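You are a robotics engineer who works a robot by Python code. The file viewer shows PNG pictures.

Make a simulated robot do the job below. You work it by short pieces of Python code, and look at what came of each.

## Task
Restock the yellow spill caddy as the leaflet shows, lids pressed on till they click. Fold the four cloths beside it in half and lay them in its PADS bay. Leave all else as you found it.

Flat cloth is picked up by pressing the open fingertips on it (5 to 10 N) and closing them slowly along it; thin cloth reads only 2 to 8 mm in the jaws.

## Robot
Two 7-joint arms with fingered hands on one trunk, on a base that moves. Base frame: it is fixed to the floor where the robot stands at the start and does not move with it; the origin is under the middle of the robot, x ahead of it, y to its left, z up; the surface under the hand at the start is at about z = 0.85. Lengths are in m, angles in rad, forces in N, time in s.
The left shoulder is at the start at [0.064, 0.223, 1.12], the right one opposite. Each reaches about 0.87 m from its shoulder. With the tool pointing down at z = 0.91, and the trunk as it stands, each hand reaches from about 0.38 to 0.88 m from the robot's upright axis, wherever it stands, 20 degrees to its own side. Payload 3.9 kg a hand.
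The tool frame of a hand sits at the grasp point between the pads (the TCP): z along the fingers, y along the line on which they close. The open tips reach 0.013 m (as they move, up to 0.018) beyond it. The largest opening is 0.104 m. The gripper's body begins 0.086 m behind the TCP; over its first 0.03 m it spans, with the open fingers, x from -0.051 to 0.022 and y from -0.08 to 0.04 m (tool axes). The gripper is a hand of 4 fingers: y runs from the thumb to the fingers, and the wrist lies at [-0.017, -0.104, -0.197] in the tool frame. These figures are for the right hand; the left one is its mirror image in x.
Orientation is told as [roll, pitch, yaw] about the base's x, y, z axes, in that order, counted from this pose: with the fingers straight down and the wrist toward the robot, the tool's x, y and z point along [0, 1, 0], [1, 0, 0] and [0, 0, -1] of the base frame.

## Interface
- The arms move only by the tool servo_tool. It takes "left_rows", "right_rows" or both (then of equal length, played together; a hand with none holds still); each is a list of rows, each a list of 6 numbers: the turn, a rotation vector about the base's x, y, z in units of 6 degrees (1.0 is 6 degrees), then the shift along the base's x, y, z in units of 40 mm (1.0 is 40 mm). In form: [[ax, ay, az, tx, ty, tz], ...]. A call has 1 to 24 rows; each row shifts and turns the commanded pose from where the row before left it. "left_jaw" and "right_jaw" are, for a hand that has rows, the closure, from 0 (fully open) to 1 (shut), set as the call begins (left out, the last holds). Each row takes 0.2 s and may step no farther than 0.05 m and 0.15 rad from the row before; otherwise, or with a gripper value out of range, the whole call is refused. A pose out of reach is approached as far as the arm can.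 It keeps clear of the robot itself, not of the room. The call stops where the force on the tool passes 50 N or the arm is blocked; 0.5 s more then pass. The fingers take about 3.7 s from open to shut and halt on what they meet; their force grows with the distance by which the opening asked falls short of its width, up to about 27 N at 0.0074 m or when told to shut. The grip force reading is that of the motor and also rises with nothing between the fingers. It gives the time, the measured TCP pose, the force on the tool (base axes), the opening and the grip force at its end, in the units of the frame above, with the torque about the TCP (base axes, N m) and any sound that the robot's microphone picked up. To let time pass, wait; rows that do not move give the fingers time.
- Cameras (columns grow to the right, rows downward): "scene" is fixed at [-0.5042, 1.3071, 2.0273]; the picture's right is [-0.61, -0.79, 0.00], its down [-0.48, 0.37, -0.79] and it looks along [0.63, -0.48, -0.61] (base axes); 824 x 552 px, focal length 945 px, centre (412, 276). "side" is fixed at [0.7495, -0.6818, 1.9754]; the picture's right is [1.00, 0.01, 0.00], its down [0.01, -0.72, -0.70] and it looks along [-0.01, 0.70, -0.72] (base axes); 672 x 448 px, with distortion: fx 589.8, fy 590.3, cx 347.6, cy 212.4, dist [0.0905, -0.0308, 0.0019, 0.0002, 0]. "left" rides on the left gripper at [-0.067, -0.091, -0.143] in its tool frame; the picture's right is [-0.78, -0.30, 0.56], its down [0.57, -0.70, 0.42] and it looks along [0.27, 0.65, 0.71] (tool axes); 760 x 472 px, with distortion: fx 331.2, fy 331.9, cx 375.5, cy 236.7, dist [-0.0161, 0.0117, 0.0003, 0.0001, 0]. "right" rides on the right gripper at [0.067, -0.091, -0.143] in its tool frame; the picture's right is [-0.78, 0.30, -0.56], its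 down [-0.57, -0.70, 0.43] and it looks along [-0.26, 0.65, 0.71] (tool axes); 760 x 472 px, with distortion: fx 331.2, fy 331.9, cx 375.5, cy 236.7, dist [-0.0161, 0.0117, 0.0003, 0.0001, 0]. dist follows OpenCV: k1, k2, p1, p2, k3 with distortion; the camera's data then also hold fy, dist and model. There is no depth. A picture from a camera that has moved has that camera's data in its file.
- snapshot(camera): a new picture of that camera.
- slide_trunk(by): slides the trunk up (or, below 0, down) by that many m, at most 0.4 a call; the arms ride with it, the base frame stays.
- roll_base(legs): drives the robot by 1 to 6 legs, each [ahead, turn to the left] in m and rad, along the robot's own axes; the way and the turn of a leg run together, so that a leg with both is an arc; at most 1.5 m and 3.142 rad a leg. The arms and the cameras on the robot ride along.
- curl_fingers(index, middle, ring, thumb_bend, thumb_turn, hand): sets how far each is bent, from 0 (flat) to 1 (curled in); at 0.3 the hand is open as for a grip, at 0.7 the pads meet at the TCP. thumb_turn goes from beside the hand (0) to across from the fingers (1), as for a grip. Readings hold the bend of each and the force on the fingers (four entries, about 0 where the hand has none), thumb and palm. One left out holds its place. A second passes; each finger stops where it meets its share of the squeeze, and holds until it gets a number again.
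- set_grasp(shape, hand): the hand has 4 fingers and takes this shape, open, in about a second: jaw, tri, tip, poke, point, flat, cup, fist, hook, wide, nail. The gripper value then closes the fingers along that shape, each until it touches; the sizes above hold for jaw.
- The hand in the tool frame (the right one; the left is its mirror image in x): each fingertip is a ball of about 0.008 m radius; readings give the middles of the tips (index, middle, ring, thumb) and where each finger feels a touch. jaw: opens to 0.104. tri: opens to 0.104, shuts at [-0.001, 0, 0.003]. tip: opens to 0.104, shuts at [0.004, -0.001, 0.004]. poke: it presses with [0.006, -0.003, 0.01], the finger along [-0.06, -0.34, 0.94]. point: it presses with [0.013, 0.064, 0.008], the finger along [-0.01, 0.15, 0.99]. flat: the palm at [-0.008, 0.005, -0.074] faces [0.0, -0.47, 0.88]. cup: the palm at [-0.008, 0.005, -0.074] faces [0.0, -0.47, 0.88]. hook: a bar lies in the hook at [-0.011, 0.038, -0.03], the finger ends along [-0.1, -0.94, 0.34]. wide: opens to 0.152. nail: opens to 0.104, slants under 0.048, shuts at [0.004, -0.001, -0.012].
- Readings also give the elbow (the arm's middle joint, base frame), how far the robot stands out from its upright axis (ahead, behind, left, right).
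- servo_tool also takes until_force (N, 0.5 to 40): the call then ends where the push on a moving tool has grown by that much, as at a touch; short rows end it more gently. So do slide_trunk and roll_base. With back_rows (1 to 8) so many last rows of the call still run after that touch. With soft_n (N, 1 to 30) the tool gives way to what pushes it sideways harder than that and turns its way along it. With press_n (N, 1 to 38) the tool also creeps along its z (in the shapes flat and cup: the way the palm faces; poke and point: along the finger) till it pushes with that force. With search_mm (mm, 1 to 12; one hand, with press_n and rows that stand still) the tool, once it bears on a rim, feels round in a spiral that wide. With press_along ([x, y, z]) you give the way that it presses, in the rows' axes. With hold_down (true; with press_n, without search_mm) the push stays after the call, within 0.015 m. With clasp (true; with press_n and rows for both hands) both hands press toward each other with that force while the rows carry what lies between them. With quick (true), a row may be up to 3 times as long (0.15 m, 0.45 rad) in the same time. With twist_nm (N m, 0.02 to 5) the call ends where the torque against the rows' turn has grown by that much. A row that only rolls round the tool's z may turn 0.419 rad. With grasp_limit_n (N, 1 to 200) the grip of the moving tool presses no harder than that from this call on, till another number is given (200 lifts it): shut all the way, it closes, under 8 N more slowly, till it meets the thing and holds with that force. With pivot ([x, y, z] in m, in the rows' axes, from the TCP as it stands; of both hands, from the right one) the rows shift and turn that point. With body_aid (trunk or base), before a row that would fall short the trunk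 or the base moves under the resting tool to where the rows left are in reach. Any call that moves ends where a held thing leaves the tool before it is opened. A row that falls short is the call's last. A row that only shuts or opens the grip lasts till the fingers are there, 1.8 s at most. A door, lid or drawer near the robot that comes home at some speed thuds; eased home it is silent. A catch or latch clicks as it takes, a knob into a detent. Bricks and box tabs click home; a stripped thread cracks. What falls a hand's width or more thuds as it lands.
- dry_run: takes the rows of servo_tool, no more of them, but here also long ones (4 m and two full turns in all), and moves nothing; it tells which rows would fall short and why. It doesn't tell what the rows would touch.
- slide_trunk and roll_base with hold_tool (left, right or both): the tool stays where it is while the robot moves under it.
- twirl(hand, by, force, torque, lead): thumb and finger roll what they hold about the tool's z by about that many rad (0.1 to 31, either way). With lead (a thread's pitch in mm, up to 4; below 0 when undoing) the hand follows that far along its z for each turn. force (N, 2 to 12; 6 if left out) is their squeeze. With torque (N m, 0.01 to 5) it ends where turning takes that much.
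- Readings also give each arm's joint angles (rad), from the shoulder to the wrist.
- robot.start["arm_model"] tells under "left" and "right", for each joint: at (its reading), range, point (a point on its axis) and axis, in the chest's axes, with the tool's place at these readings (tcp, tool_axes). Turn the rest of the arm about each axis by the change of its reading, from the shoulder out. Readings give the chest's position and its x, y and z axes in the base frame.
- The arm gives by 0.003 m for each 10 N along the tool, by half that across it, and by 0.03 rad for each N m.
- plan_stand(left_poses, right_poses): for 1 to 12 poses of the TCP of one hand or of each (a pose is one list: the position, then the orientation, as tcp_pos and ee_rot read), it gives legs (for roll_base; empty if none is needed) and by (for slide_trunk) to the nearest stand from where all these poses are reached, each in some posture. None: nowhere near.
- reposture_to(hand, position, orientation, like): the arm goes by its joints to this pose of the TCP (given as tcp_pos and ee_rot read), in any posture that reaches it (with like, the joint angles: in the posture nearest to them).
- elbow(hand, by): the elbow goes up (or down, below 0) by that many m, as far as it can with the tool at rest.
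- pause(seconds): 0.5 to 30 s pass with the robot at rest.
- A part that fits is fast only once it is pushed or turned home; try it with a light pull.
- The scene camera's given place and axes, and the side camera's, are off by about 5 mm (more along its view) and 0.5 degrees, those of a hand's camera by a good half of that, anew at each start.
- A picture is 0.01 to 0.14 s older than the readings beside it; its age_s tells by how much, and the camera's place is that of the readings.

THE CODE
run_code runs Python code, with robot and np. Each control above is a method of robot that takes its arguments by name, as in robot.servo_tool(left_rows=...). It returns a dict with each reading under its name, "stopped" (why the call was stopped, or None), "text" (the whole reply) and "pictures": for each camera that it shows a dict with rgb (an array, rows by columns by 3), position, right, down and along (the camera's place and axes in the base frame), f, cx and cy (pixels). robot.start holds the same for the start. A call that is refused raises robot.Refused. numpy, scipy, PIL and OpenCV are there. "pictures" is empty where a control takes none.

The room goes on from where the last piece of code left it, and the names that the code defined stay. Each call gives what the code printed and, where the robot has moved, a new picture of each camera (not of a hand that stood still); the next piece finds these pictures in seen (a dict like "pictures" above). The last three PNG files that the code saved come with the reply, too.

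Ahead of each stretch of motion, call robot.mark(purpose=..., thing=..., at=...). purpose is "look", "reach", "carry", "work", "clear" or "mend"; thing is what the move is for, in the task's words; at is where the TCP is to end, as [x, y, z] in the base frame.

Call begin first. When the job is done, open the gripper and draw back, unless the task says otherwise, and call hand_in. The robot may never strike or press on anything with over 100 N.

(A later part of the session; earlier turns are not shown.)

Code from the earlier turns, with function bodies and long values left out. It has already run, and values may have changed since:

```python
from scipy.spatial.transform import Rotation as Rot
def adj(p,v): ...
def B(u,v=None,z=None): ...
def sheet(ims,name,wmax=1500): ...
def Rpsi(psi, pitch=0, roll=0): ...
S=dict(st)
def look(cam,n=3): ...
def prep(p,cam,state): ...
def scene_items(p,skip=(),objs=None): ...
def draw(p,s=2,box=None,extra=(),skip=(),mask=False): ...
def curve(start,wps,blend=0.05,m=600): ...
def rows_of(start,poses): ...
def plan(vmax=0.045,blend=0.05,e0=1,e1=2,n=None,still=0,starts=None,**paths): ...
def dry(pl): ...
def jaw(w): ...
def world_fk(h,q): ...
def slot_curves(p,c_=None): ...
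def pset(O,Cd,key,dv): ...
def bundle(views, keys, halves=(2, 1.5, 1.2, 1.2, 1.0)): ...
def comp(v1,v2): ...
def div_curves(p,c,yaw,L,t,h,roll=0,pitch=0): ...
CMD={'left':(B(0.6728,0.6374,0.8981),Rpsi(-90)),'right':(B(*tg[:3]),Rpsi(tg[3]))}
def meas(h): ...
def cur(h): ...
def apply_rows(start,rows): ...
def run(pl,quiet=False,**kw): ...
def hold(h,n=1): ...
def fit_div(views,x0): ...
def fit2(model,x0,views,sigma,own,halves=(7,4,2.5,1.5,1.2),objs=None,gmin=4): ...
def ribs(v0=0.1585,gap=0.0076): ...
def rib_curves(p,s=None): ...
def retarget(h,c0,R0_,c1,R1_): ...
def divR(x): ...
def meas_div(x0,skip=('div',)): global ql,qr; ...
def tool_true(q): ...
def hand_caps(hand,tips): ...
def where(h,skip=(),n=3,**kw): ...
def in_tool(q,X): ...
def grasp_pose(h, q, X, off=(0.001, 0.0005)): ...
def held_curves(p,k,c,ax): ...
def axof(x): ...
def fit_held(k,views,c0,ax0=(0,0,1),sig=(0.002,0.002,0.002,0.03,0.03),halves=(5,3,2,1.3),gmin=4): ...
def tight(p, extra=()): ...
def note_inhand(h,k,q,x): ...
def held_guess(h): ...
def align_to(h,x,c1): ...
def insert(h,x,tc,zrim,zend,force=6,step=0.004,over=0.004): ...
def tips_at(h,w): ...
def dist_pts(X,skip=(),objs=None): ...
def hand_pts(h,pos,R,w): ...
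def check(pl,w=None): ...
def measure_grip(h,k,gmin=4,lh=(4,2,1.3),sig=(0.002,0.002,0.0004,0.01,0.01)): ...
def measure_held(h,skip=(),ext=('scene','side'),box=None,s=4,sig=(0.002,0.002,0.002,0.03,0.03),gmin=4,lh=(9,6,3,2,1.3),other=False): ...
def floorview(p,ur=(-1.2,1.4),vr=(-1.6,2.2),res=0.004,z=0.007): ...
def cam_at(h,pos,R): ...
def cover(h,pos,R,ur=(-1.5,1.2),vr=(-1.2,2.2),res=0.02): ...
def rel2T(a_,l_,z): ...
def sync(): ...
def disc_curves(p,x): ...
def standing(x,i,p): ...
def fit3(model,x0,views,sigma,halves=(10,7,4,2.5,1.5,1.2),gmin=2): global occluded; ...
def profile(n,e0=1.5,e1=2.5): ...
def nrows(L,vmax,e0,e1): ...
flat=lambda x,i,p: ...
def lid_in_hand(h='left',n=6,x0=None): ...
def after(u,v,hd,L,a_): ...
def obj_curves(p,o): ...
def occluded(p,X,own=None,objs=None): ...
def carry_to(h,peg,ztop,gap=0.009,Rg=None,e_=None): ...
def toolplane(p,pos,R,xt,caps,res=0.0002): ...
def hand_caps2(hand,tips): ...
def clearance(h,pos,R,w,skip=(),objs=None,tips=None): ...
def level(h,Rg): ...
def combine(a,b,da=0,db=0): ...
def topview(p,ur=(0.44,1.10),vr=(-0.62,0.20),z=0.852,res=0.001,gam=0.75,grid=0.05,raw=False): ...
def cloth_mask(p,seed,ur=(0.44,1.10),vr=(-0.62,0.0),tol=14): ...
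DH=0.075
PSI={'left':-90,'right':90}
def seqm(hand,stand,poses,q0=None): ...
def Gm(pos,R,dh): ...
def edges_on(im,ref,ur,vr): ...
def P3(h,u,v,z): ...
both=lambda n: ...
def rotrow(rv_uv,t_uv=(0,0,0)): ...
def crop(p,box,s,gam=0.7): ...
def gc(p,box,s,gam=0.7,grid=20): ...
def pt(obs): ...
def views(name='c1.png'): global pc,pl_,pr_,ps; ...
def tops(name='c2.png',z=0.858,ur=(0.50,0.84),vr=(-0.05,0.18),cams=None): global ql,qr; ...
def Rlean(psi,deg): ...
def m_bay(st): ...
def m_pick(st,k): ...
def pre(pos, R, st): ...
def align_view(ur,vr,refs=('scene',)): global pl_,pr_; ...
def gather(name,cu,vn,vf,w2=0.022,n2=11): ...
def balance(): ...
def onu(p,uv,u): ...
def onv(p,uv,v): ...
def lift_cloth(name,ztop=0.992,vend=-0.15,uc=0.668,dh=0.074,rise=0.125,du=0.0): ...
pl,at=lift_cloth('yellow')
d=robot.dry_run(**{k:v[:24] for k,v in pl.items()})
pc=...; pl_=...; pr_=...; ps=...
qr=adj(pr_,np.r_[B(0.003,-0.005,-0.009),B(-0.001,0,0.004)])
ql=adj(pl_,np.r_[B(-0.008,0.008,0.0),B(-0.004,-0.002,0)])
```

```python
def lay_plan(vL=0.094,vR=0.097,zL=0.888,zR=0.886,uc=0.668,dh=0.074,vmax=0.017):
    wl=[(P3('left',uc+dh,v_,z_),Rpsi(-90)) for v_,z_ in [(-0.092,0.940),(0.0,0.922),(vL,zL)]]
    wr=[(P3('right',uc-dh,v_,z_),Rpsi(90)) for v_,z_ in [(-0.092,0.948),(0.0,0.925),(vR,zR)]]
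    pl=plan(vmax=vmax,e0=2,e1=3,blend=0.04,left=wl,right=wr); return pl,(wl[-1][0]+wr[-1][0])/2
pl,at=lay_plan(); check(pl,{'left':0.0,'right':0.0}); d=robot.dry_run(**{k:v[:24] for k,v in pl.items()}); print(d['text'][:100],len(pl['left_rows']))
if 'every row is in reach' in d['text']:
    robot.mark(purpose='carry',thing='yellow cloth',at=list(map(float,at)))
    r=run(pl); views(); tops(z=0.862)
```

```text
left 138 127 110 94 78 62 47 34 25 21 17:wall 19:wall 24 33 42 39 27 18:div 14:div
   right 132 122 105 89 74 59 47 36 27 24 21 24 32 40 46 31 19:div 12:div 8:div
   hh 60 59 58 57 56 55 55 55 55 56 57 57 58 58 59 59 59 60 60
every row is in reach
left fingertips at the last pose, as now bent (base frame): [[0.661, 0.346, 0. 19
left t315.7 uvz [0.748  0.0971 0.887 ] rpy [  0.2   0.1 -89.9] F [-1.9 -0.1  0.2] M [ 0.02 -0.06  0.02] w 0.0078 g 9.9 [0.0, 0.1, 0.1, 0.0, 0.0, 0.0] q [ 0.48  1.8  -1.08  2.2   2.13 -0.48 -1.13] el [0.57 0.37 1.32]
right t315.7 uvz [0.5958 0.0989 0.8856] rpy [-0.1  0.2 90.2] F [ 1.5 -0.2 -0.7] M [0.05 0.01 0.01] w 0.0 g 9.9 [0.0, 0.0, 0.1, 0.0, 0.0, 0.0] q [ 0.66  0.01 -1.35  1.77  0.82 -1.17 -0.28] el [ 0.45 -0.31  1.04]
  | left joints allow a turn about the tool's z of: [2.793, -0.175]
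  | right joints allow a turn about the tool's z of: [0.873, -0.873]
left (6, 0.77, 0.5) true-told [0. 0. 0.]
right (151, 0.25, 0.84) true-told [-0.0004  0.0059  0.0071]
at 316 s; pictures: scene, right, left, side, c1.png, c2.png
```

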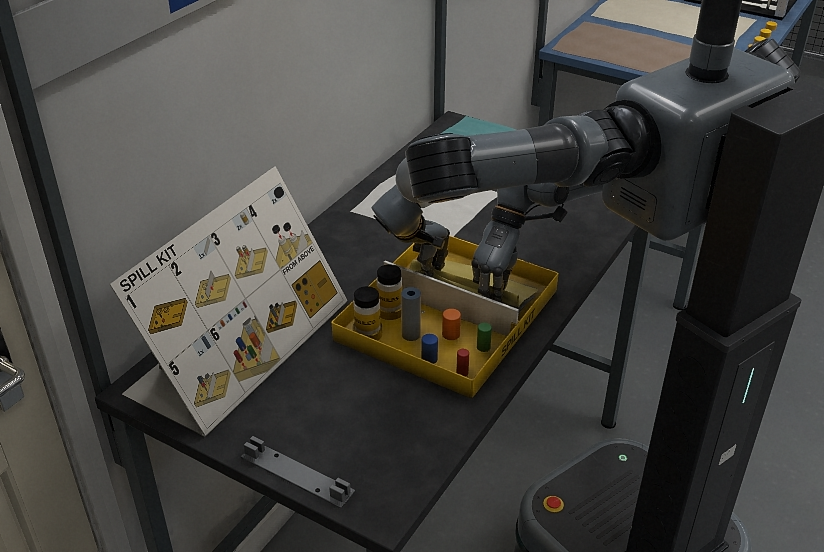

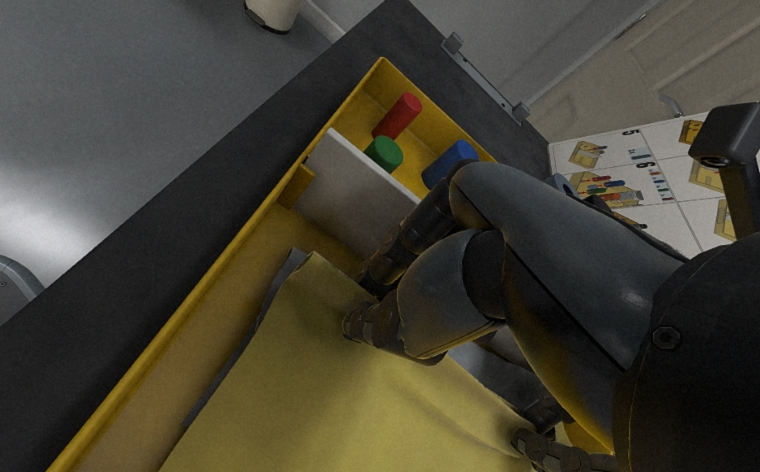

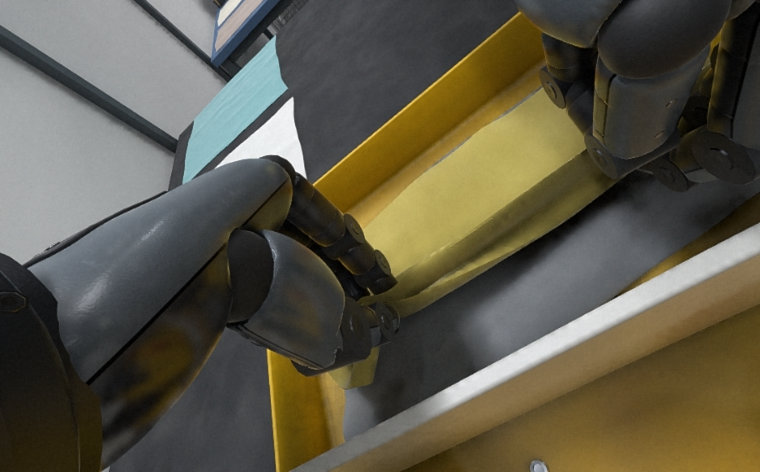

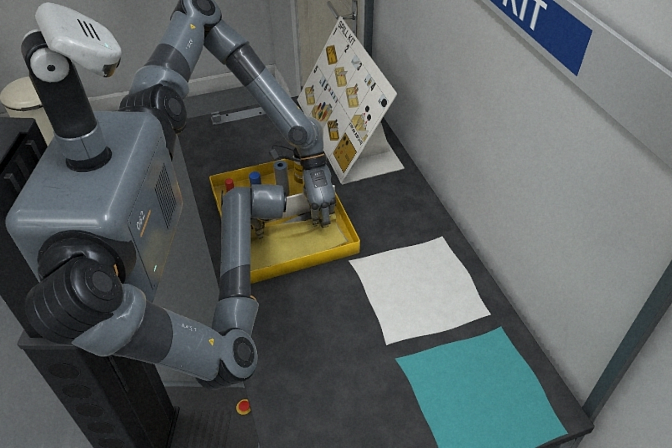

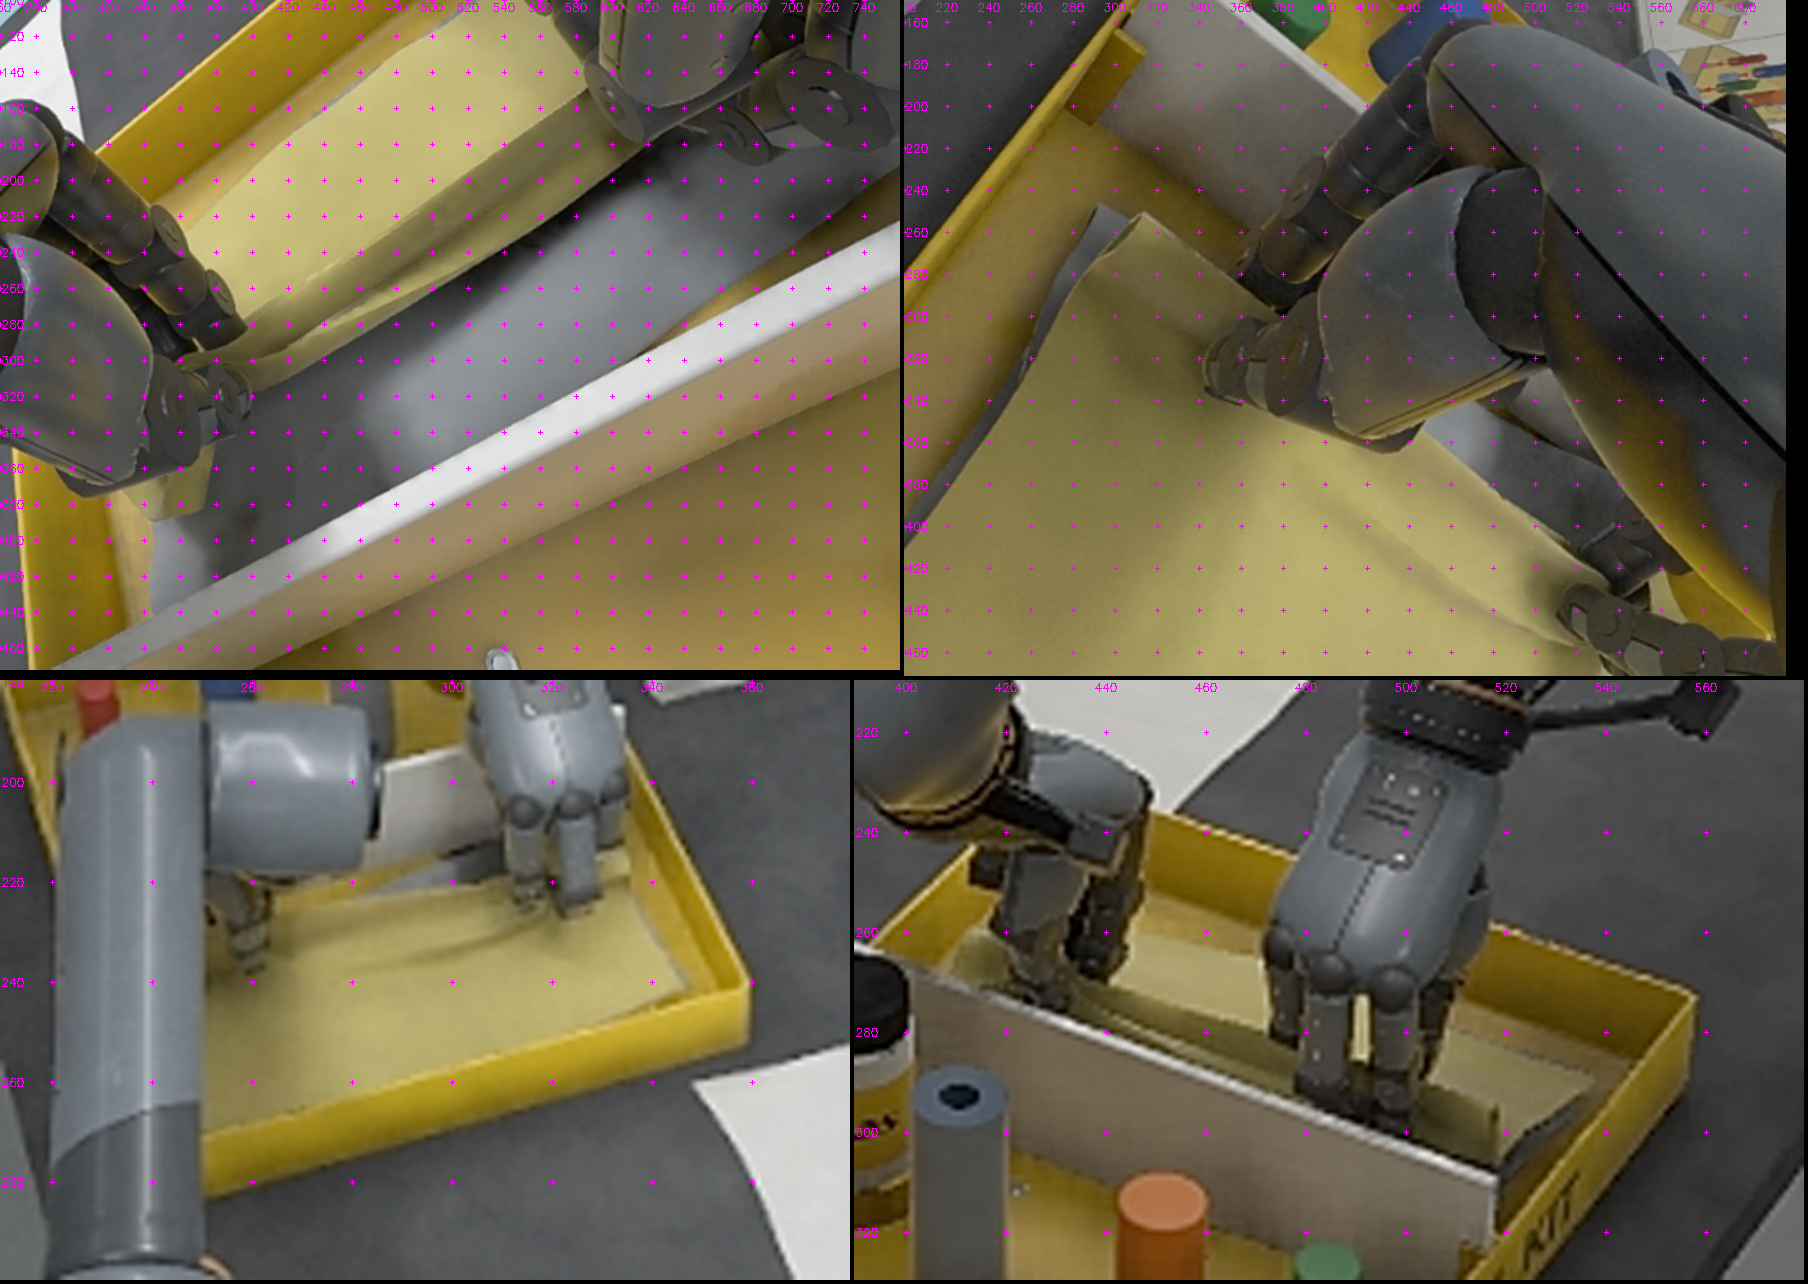

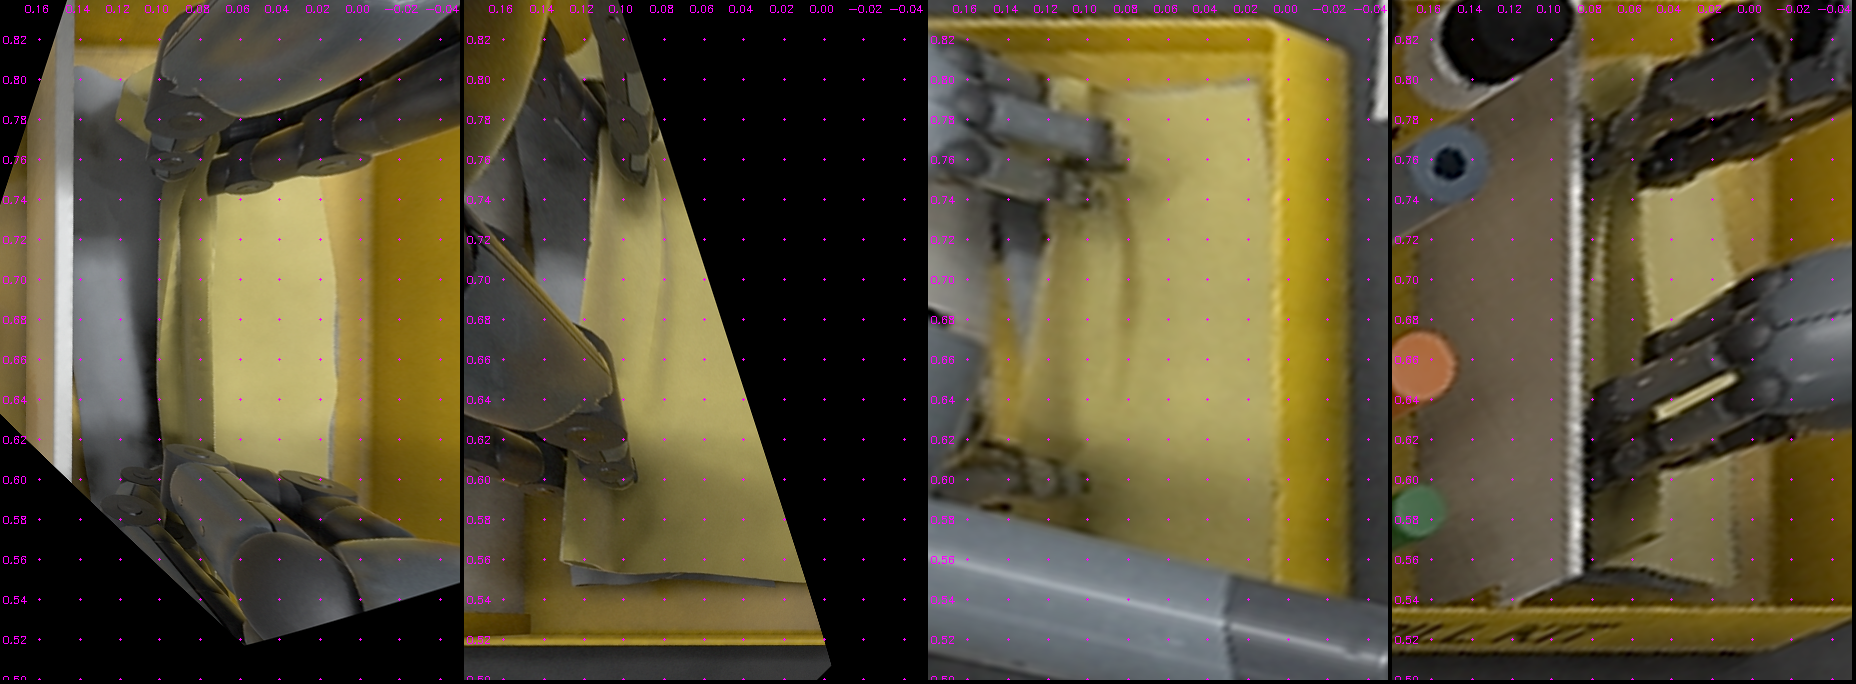

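```python
def release_plan():
    out=[]
    for h in PSI:
        p_,R_=CMD[h]; Q_=Rot.from_rotvec(B(np.radians(8),0,0)).as_matrix()@R_; s_=-0.002 if h=='left' else 0.002
        a={h+'_rows':rows_of(CMD[h],[(p_+B(s_*(i+1)/3,0,-0.001*(i+1)),Rot.from_rotvec(B(np.radians(8*(i+1)/3),0,0)).as_matrix()@R_) for i in range(3)])}
        p1=p_+B(s_,0,-0.003)
        b=plan(n=7,e0=2,e1=1,starts={h:(p1,Q_)},**{h:[(p1+B(0,0.002,0.018),Q_,0.01),(p1+B(0,0.014,0.040),Q_,0.015),(p1+B(0.0,0.005,0.075),Q_)]})
        out.append({h+'_rows':a[h+'_rows']+b[h+'_rows']})
    return combine(*out)
pl=release_plan(); check(pl,{'left':0.02,'right':0.02}); d=robot.dry_run(**pl); print(d['text'][:300])
```

```text
left 13:div 16:div 18:div 19:div 20:div 16:div 18:div 25 36 42
   right 6:div 7:div 9:div 8:div 9:div 10:div 11:div 21 33 39
   hh 59 58 58 58 58 58 58 58 58 58
every row is in reach
left fingertips at the last pose, as now bent (base frame): [[0.657, 0.351, 0.955], [0.676, 0.351, 0.956], [0.691, 0.365, 1.024], [0.658, 0.367, 0.96]]
right fingertips at the last pose, as now bent (base frame): [[0.514, 0.309, 0.954], [0.531, 0.316, 0.955], [0.555, 0.305, 1.0
at 316 s; pictures: scene, side
```

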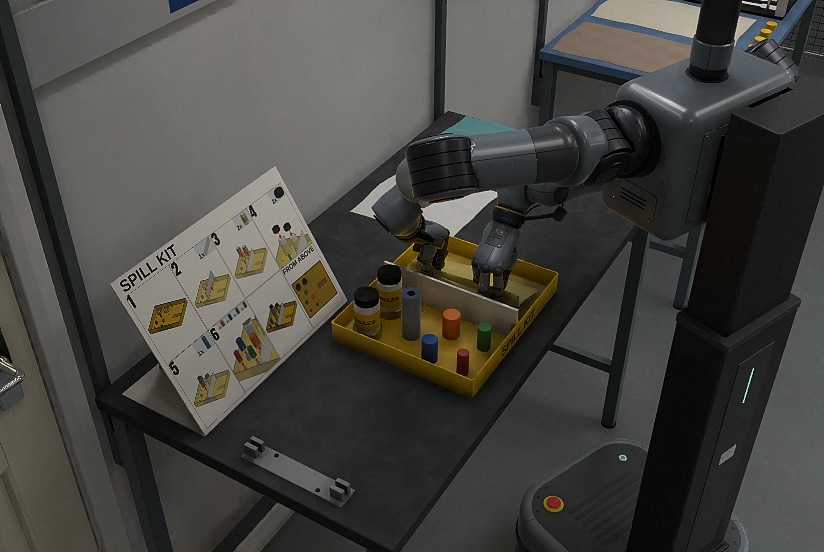

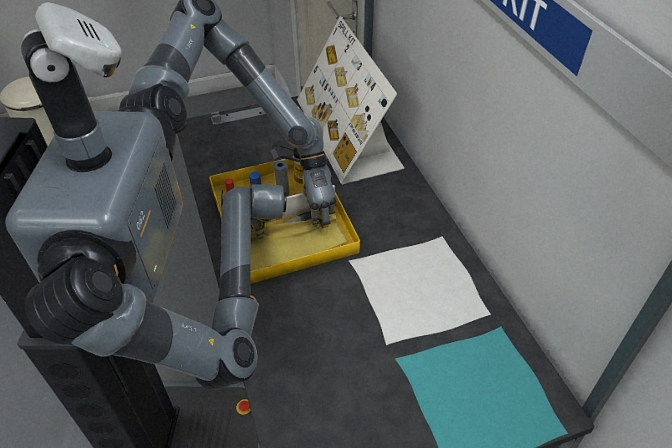

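```python
robot.mark(purpose='clear',thing='yellow cloth',at=list(map(float,B(0.67,0.10,0.96))))
r=run(pl,left_jaw=jaw(0.022),right_jaw=jaw(0.018)); views(); tops(z=0.864)
```

```text
left t318.0 uvz [0.7455 0.1018 0.9594] rpy [  0.    8.  -89.9] F [-0.  -0.1 -0.1] M [ 0.01 -0.01 -0.02] w 0.0216 g 0.0 [0.0, 0.0, 0.0, 0.0, 0.0, 0.0] q [ 0.59  1.97 -1.02  2.37  2.   -0.62 -0.84] el [0.55 0.37 1.37]
right t318.0 uvz [0.5972 0.1029 0.9575] rpy [ 0.  -7.9 90.2] F [-0.1 -0.1 -0.4] M [ 0.04  0.01 -0.02] w 0.0183 g 0.0 [0.1, 0.0, 0.1, 0.0, 0.1, 0.1] q [ 0.66  0.04 -1.23  1.92  0.89 -1.2  -0.28] el [ 0.45 -0.32  1.04]
  | left joints allow a turn about the tool's z of: [2.793, -0.175]
  | right joints allow a turn about the tool's z of: [0.698, -1.222]
left (22, 0.71, 0.32) true-told [0. 0. 0.]
right (186, 0.26, 0.78) true-told [0.0003 0.0015 0.0091]
at 318 s; pictures: scene, right, left, side, c1.png, c2.png
```

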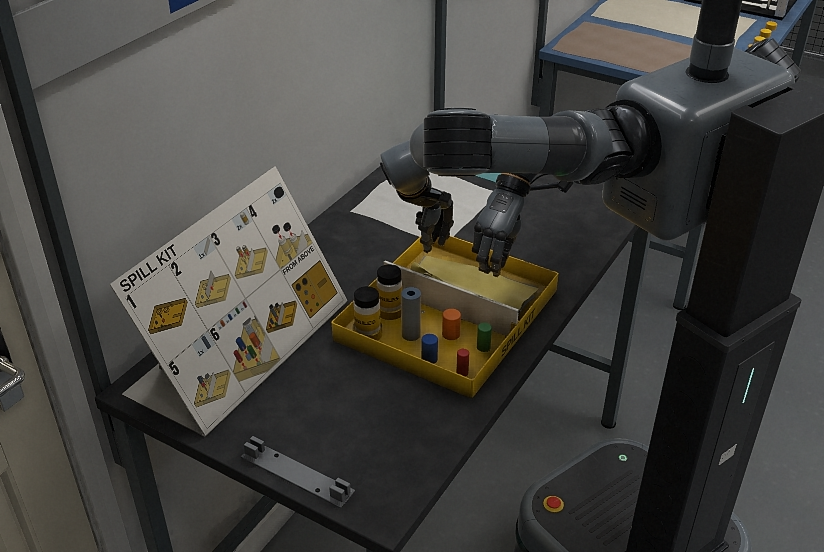

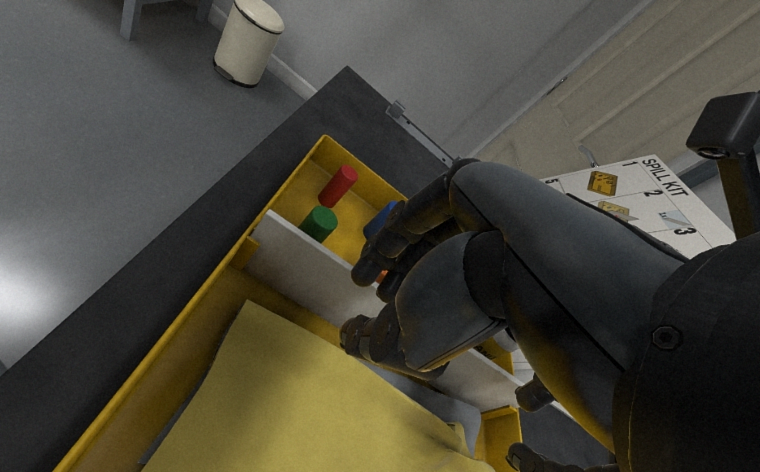

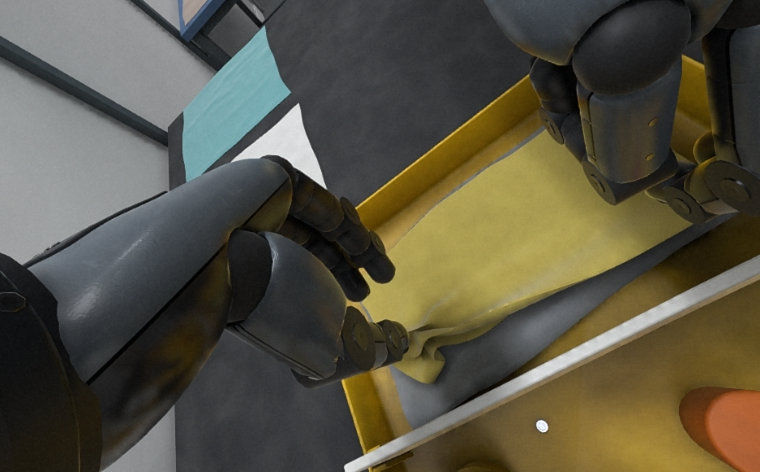

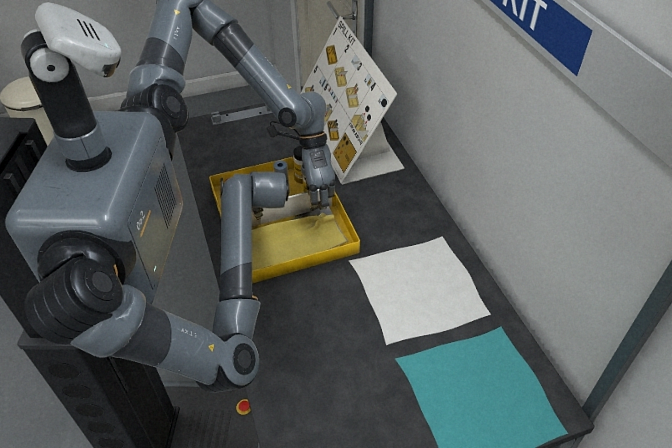

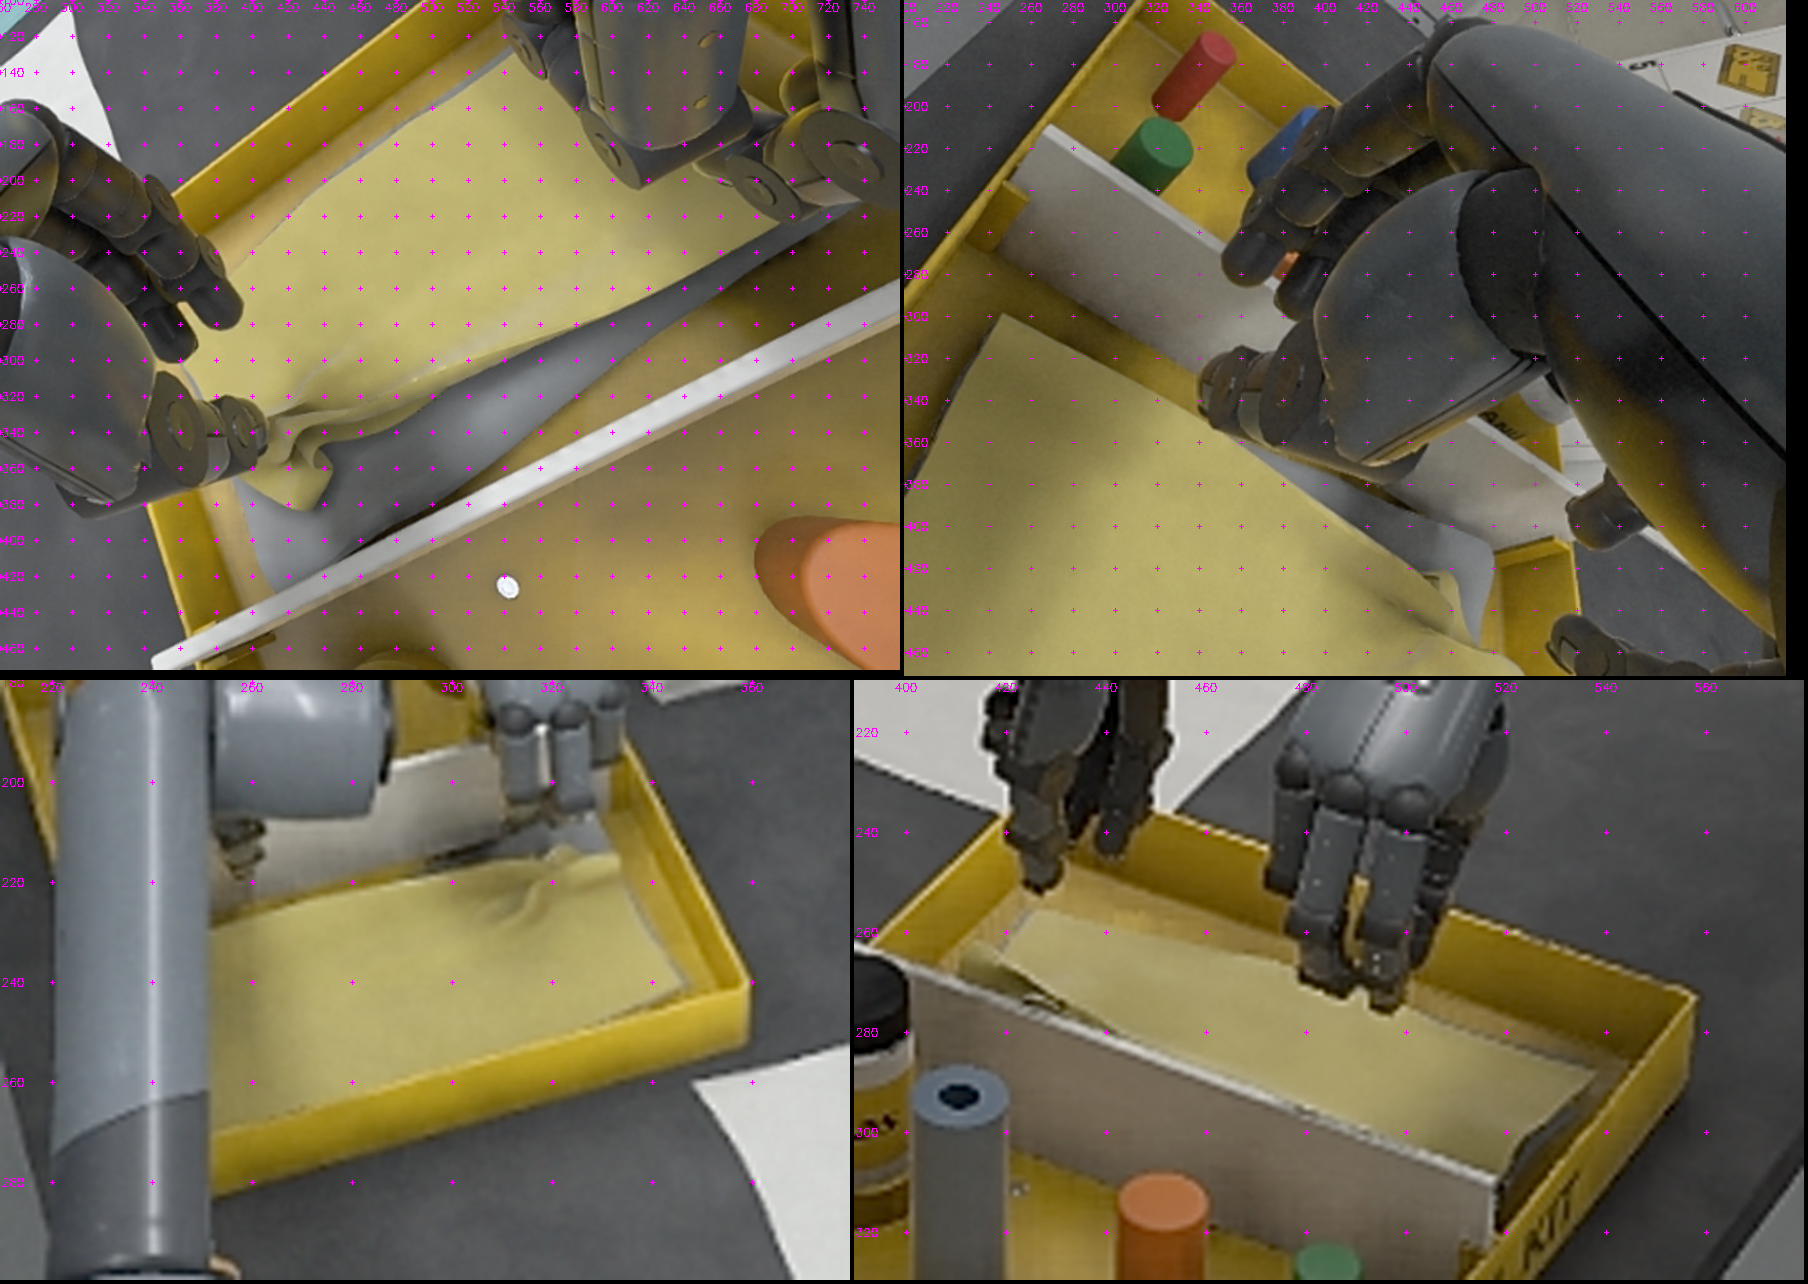

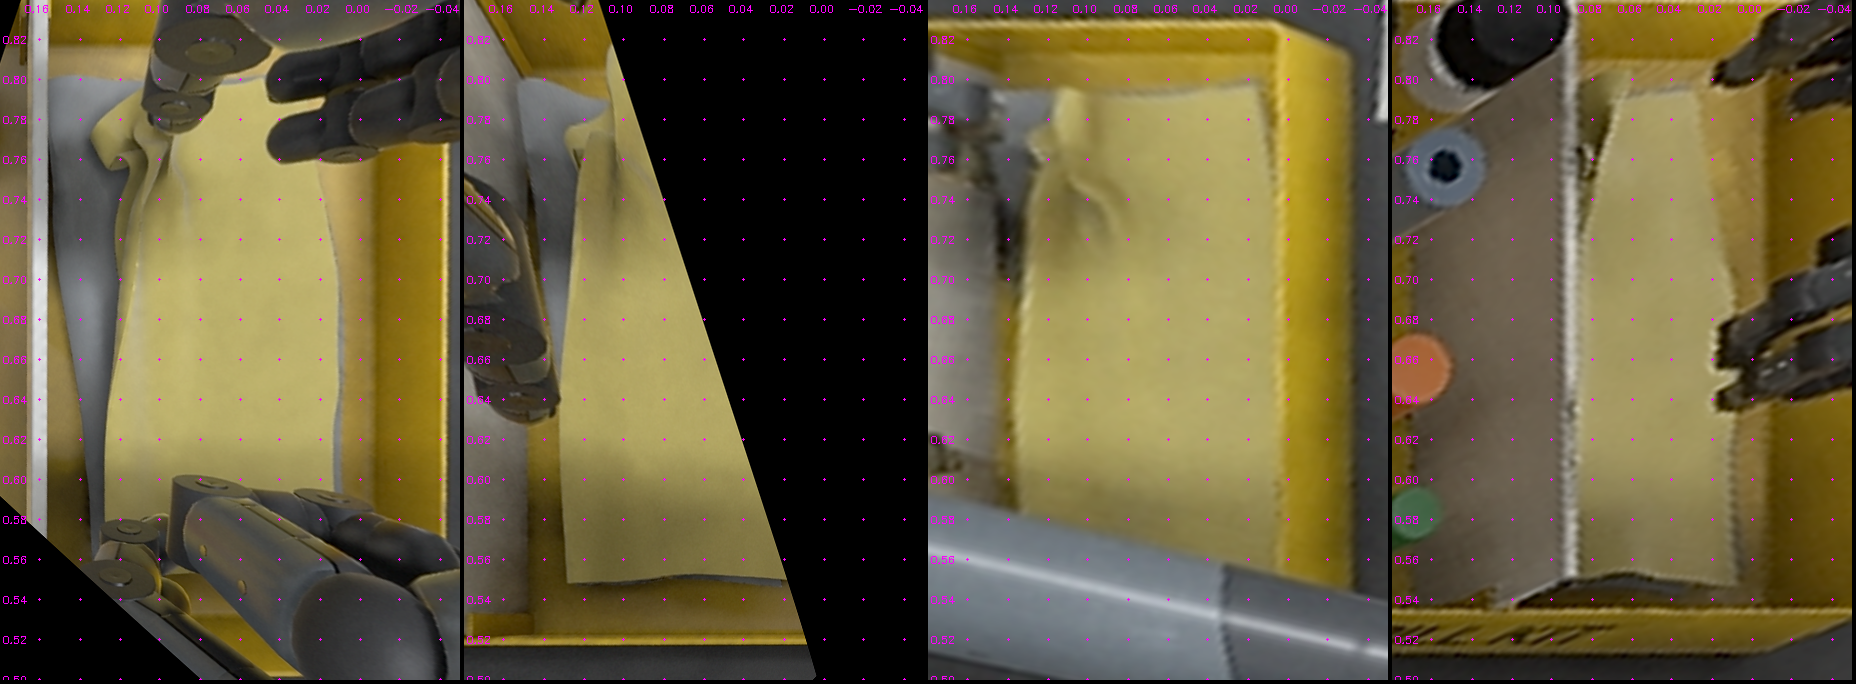

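```python
pl8=look('left',10); pr8=look('right',10); pc8=look('scene',10); ps8=look('side',10)
sheet([gc(pl8,(350,290,500,420),7,gam=0.9,grid=10),gc(pr8,(400,390,510,472),7,gam=0.6,grid=10),gc(pc8,(405,250,455,290),16,grid=10,gam=0.6),gc(ps8,(295,200,355,250),13,grid=10)],'c1.png',1900)
```

```text
at 318 s; pictures: c1.png
```

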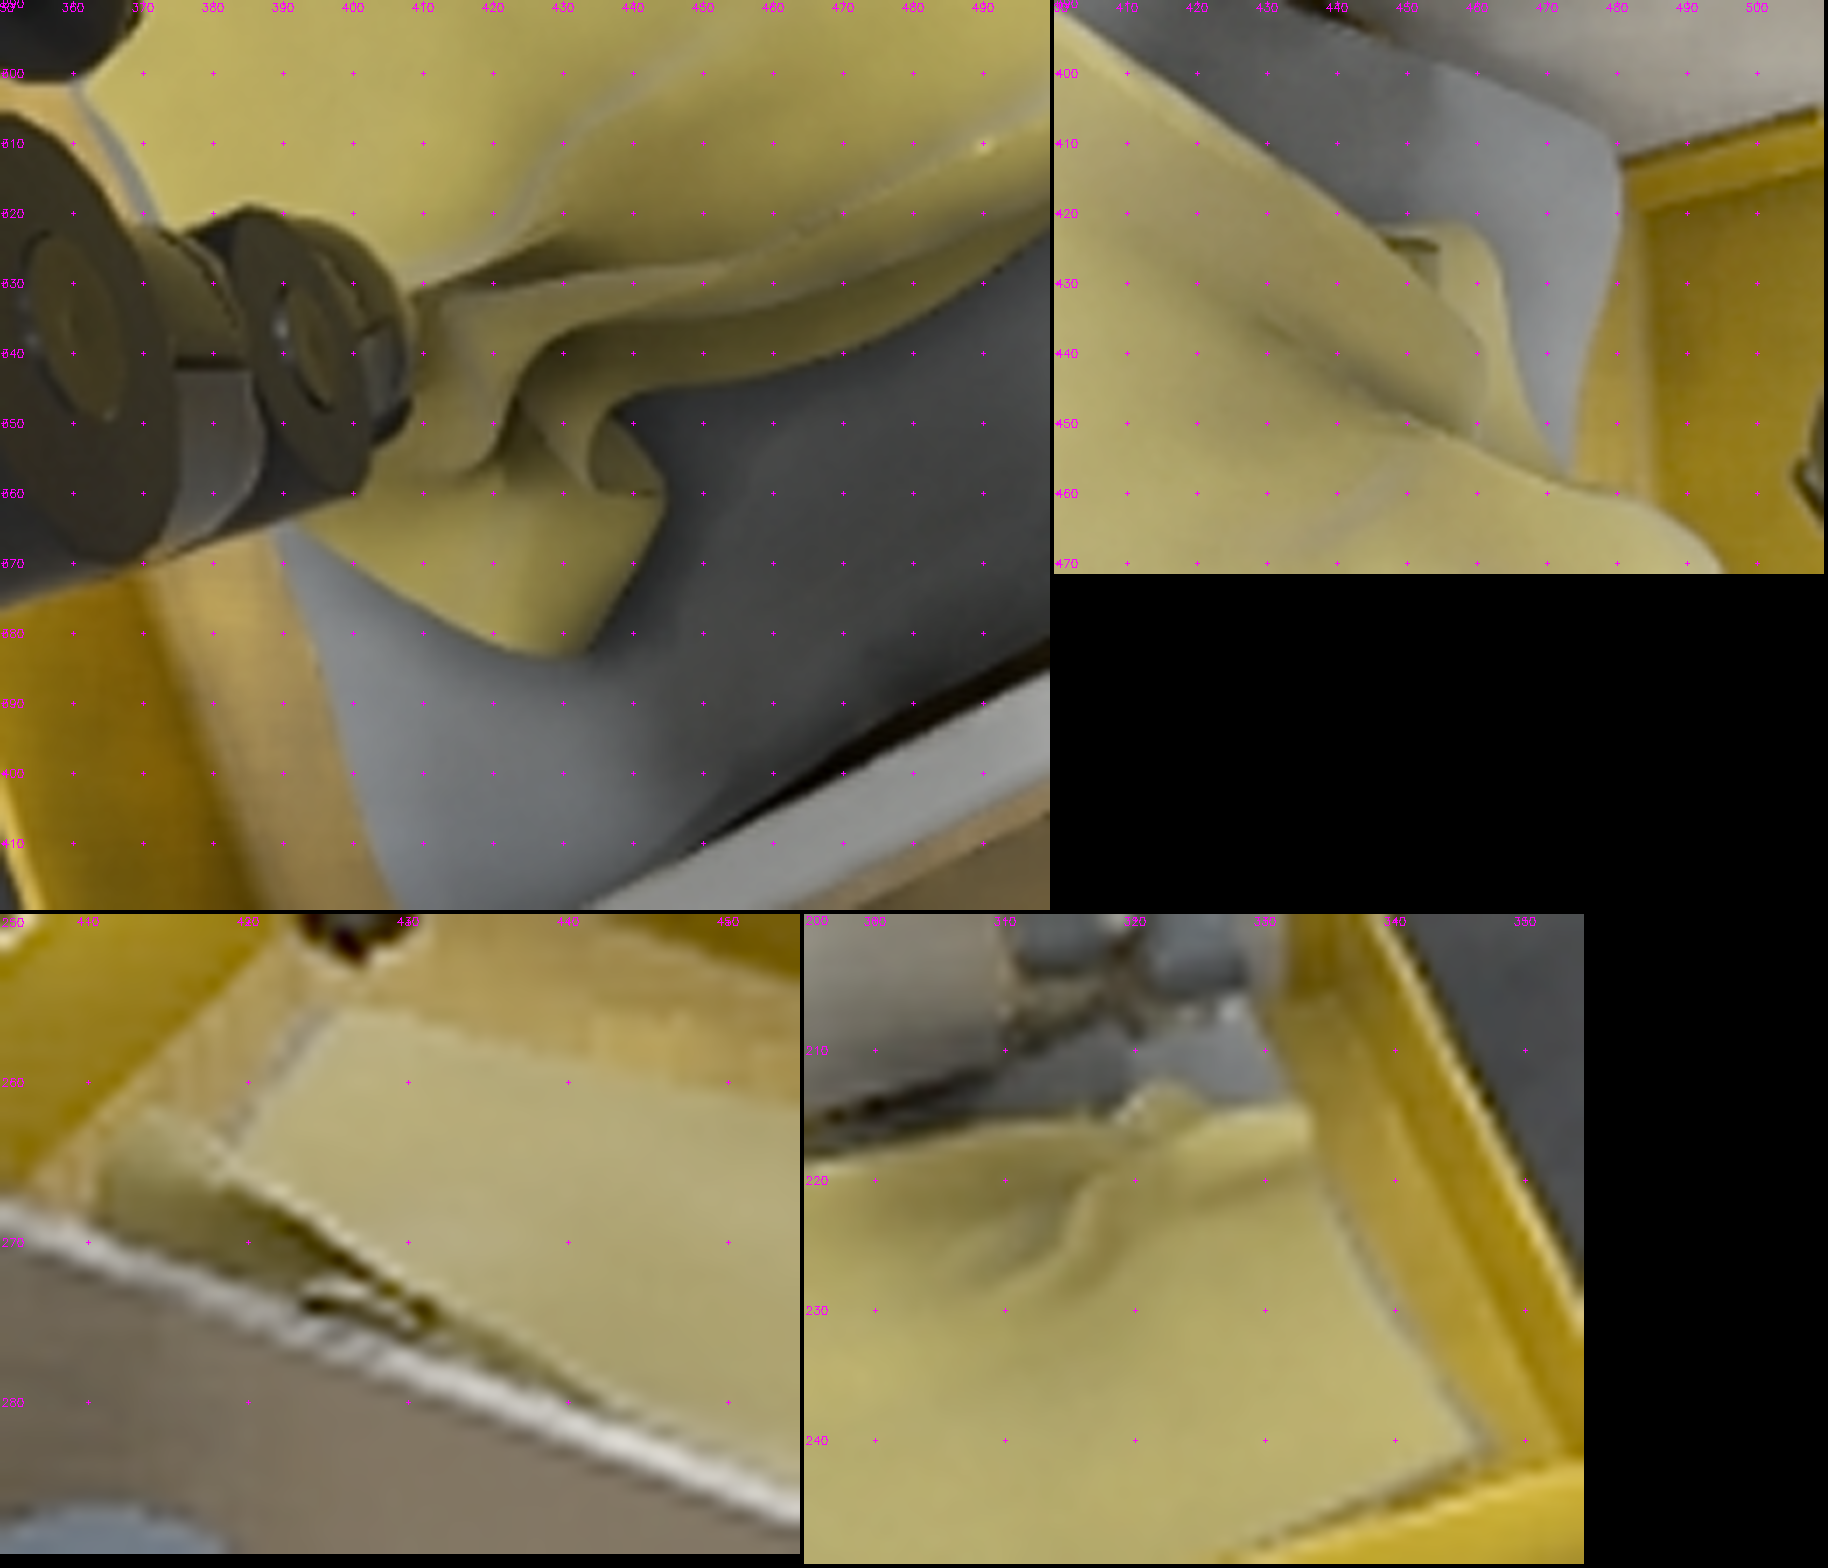

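```python
ims=[]
for p_ in (adj(pl8,np.r_[B(-0.008,0.008,0.0),B(-0.004,-0.002,0)]),ps8,pc8):
    im=topview(p_,(0.54,0.83),(-0.02,0.16),z=0.864,res=0.0004,gam=1.0,raw=True)[0].astype(float).mean(2)
    m_=np.median(im[250:450,220:330]); g_=np.clip((im-m_)/m_*900+140,0,255).astype(np.uint8); ims.append(np.dstack([g_]*3))
sheet(ims,'c1.png',1900)
```

```text
at 318 s; pictures: c1.png
```

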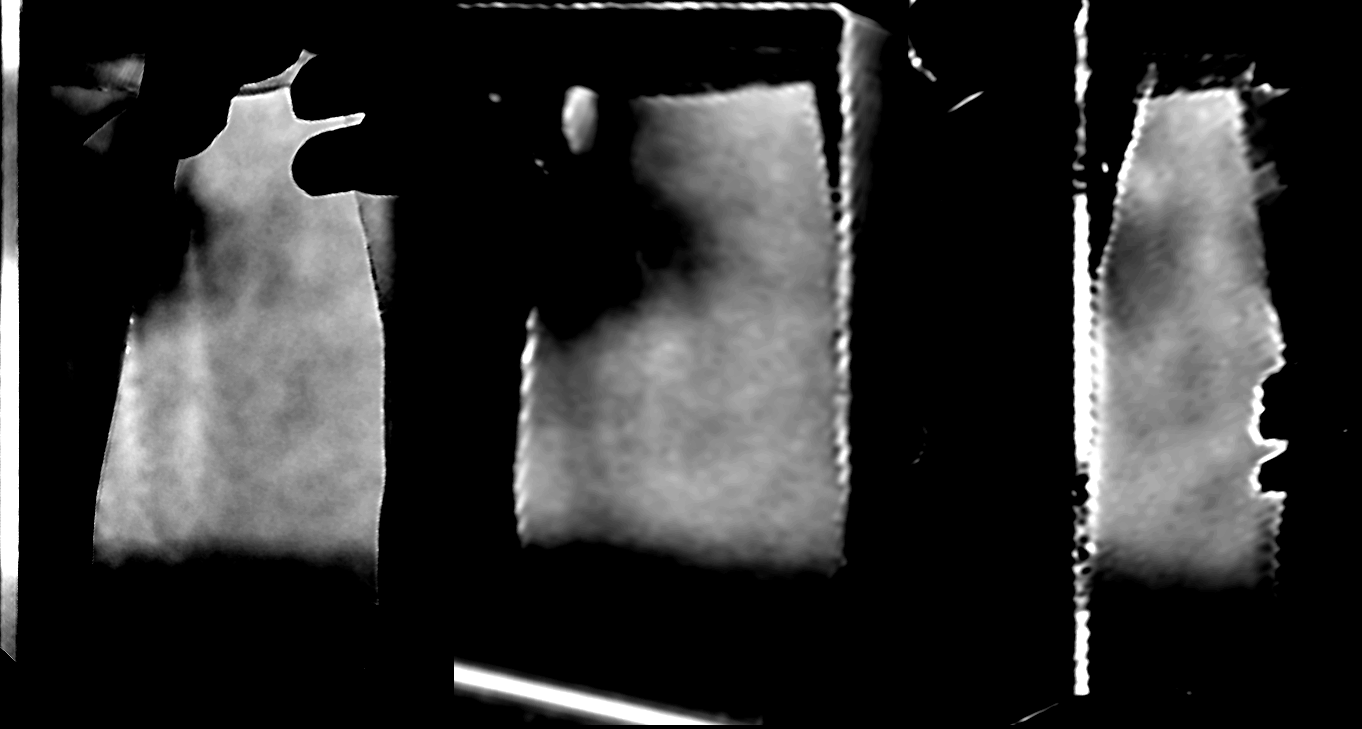

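```python
def approach(cu,vn,vf,z=0.915):
    gL=(P3('left',cu+DH,vf,z),Rlean(-90,0.1)); gR=(P3('right',cu-DH,vn,z),Rlean(90,0.5))
    return plan(vmax=0.042,e0=2,e1=3,left=[(gL[0]+[0,0,0.045],gL[1],0.04),gL],right=[(gR[0]+[0,0,0.045],gR[1],0.04),gR]),(gL[0]+gR[0])/2-[0,0,z-0.863]
pl,at=approach(0.9115,-0.1655,-0.168); check(pl,{'left':0.05,'right':0.05})
full={k:v+[rotrow((0,0,0),(0,0,-0.026))]*2+[rotrow((0,0,0),(0,0,0.042))]*3 for k,v in pl.items()}
d=robot.dry_run(**full); print(d['text'][:400],len(pl['left_rows']))
if 'every row is in reach' in d['text']:
    robot.mark(purpose='reach',thing='white cloth',at=list(map(float,at)))
    r=run(pl,left_jaw=jaw(0.072),right_jaw=jaw(0.072))
    align_view((0.73,1.10),(-0.35,0.0),('side',))
    ps8=look('side',10); pc8=look('scene',10)
    sheet([gc(ps8,(220,195,370,295),6,grid=10),gc(pc8,(400,225,565,325),6,grid=10)],'c2.png',1900)
```

```text
left 40 55 50 51 66 85 110 143 179 200 185 177
   right 37 52 56 51 59 55 61 78 100 110 102 99
   hh 58 58 58 59 59 59 59 60 60 60 60 60
every row is in reach
left fingertips at the last pose, as now bent (base frame): [[0.986, 0.176, 0.985], [1.003, 0.182, 0.985], [1.012, 0.213, 1.043], [0.979, 0.215, 0.986]]
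right fingertips at the last pose, as now bent (base frame): [[0.828, 0.156, 0.985], [0.846, 0.162, 0.985], [0.872, 0.146, 1.043], [0.848, 0.126, 0.985]] 12
left t321.3 uvz [ 0.9922 -0.1646  0.9147] rpy [ -0.2   0.3 -90.1] F [-0.2 -0.5  0.2] M [ 0.07 -0.04 -0.01] w 0.0729 g 0.0 [0.0, 0.1, 0.0, 0.0, 0.0, 0.0] q [ 1.1   0.65 -1.03  0.92  1.79 -1.02 -0.95] el [0.72 0.12 1.19]
right t321.3 uvz [ 0.8383 -0.1638  0.9145] rpy [-0.2 -0.7 90.2] F [-0.2 -0.  -0.4] M [ 0.03 -0.01 -0.01] w 0.0744 g 0.1 [0.1, 0.1, 0.1, 0.1, 0.1, 0.1] q [ 1.04  0.22 -0.91  1.11  1.52 -1.3  -1.11] el [ 0.52 -0.38  1.14]
  | left joints allow a turn about the tool's z of: [0.175, -1.222]
  | right joints allow a turn about the tool's z of: [2.618, -0.349]
at 321 s; pictures: scene, right, left, side, c1.png, c2.png
```

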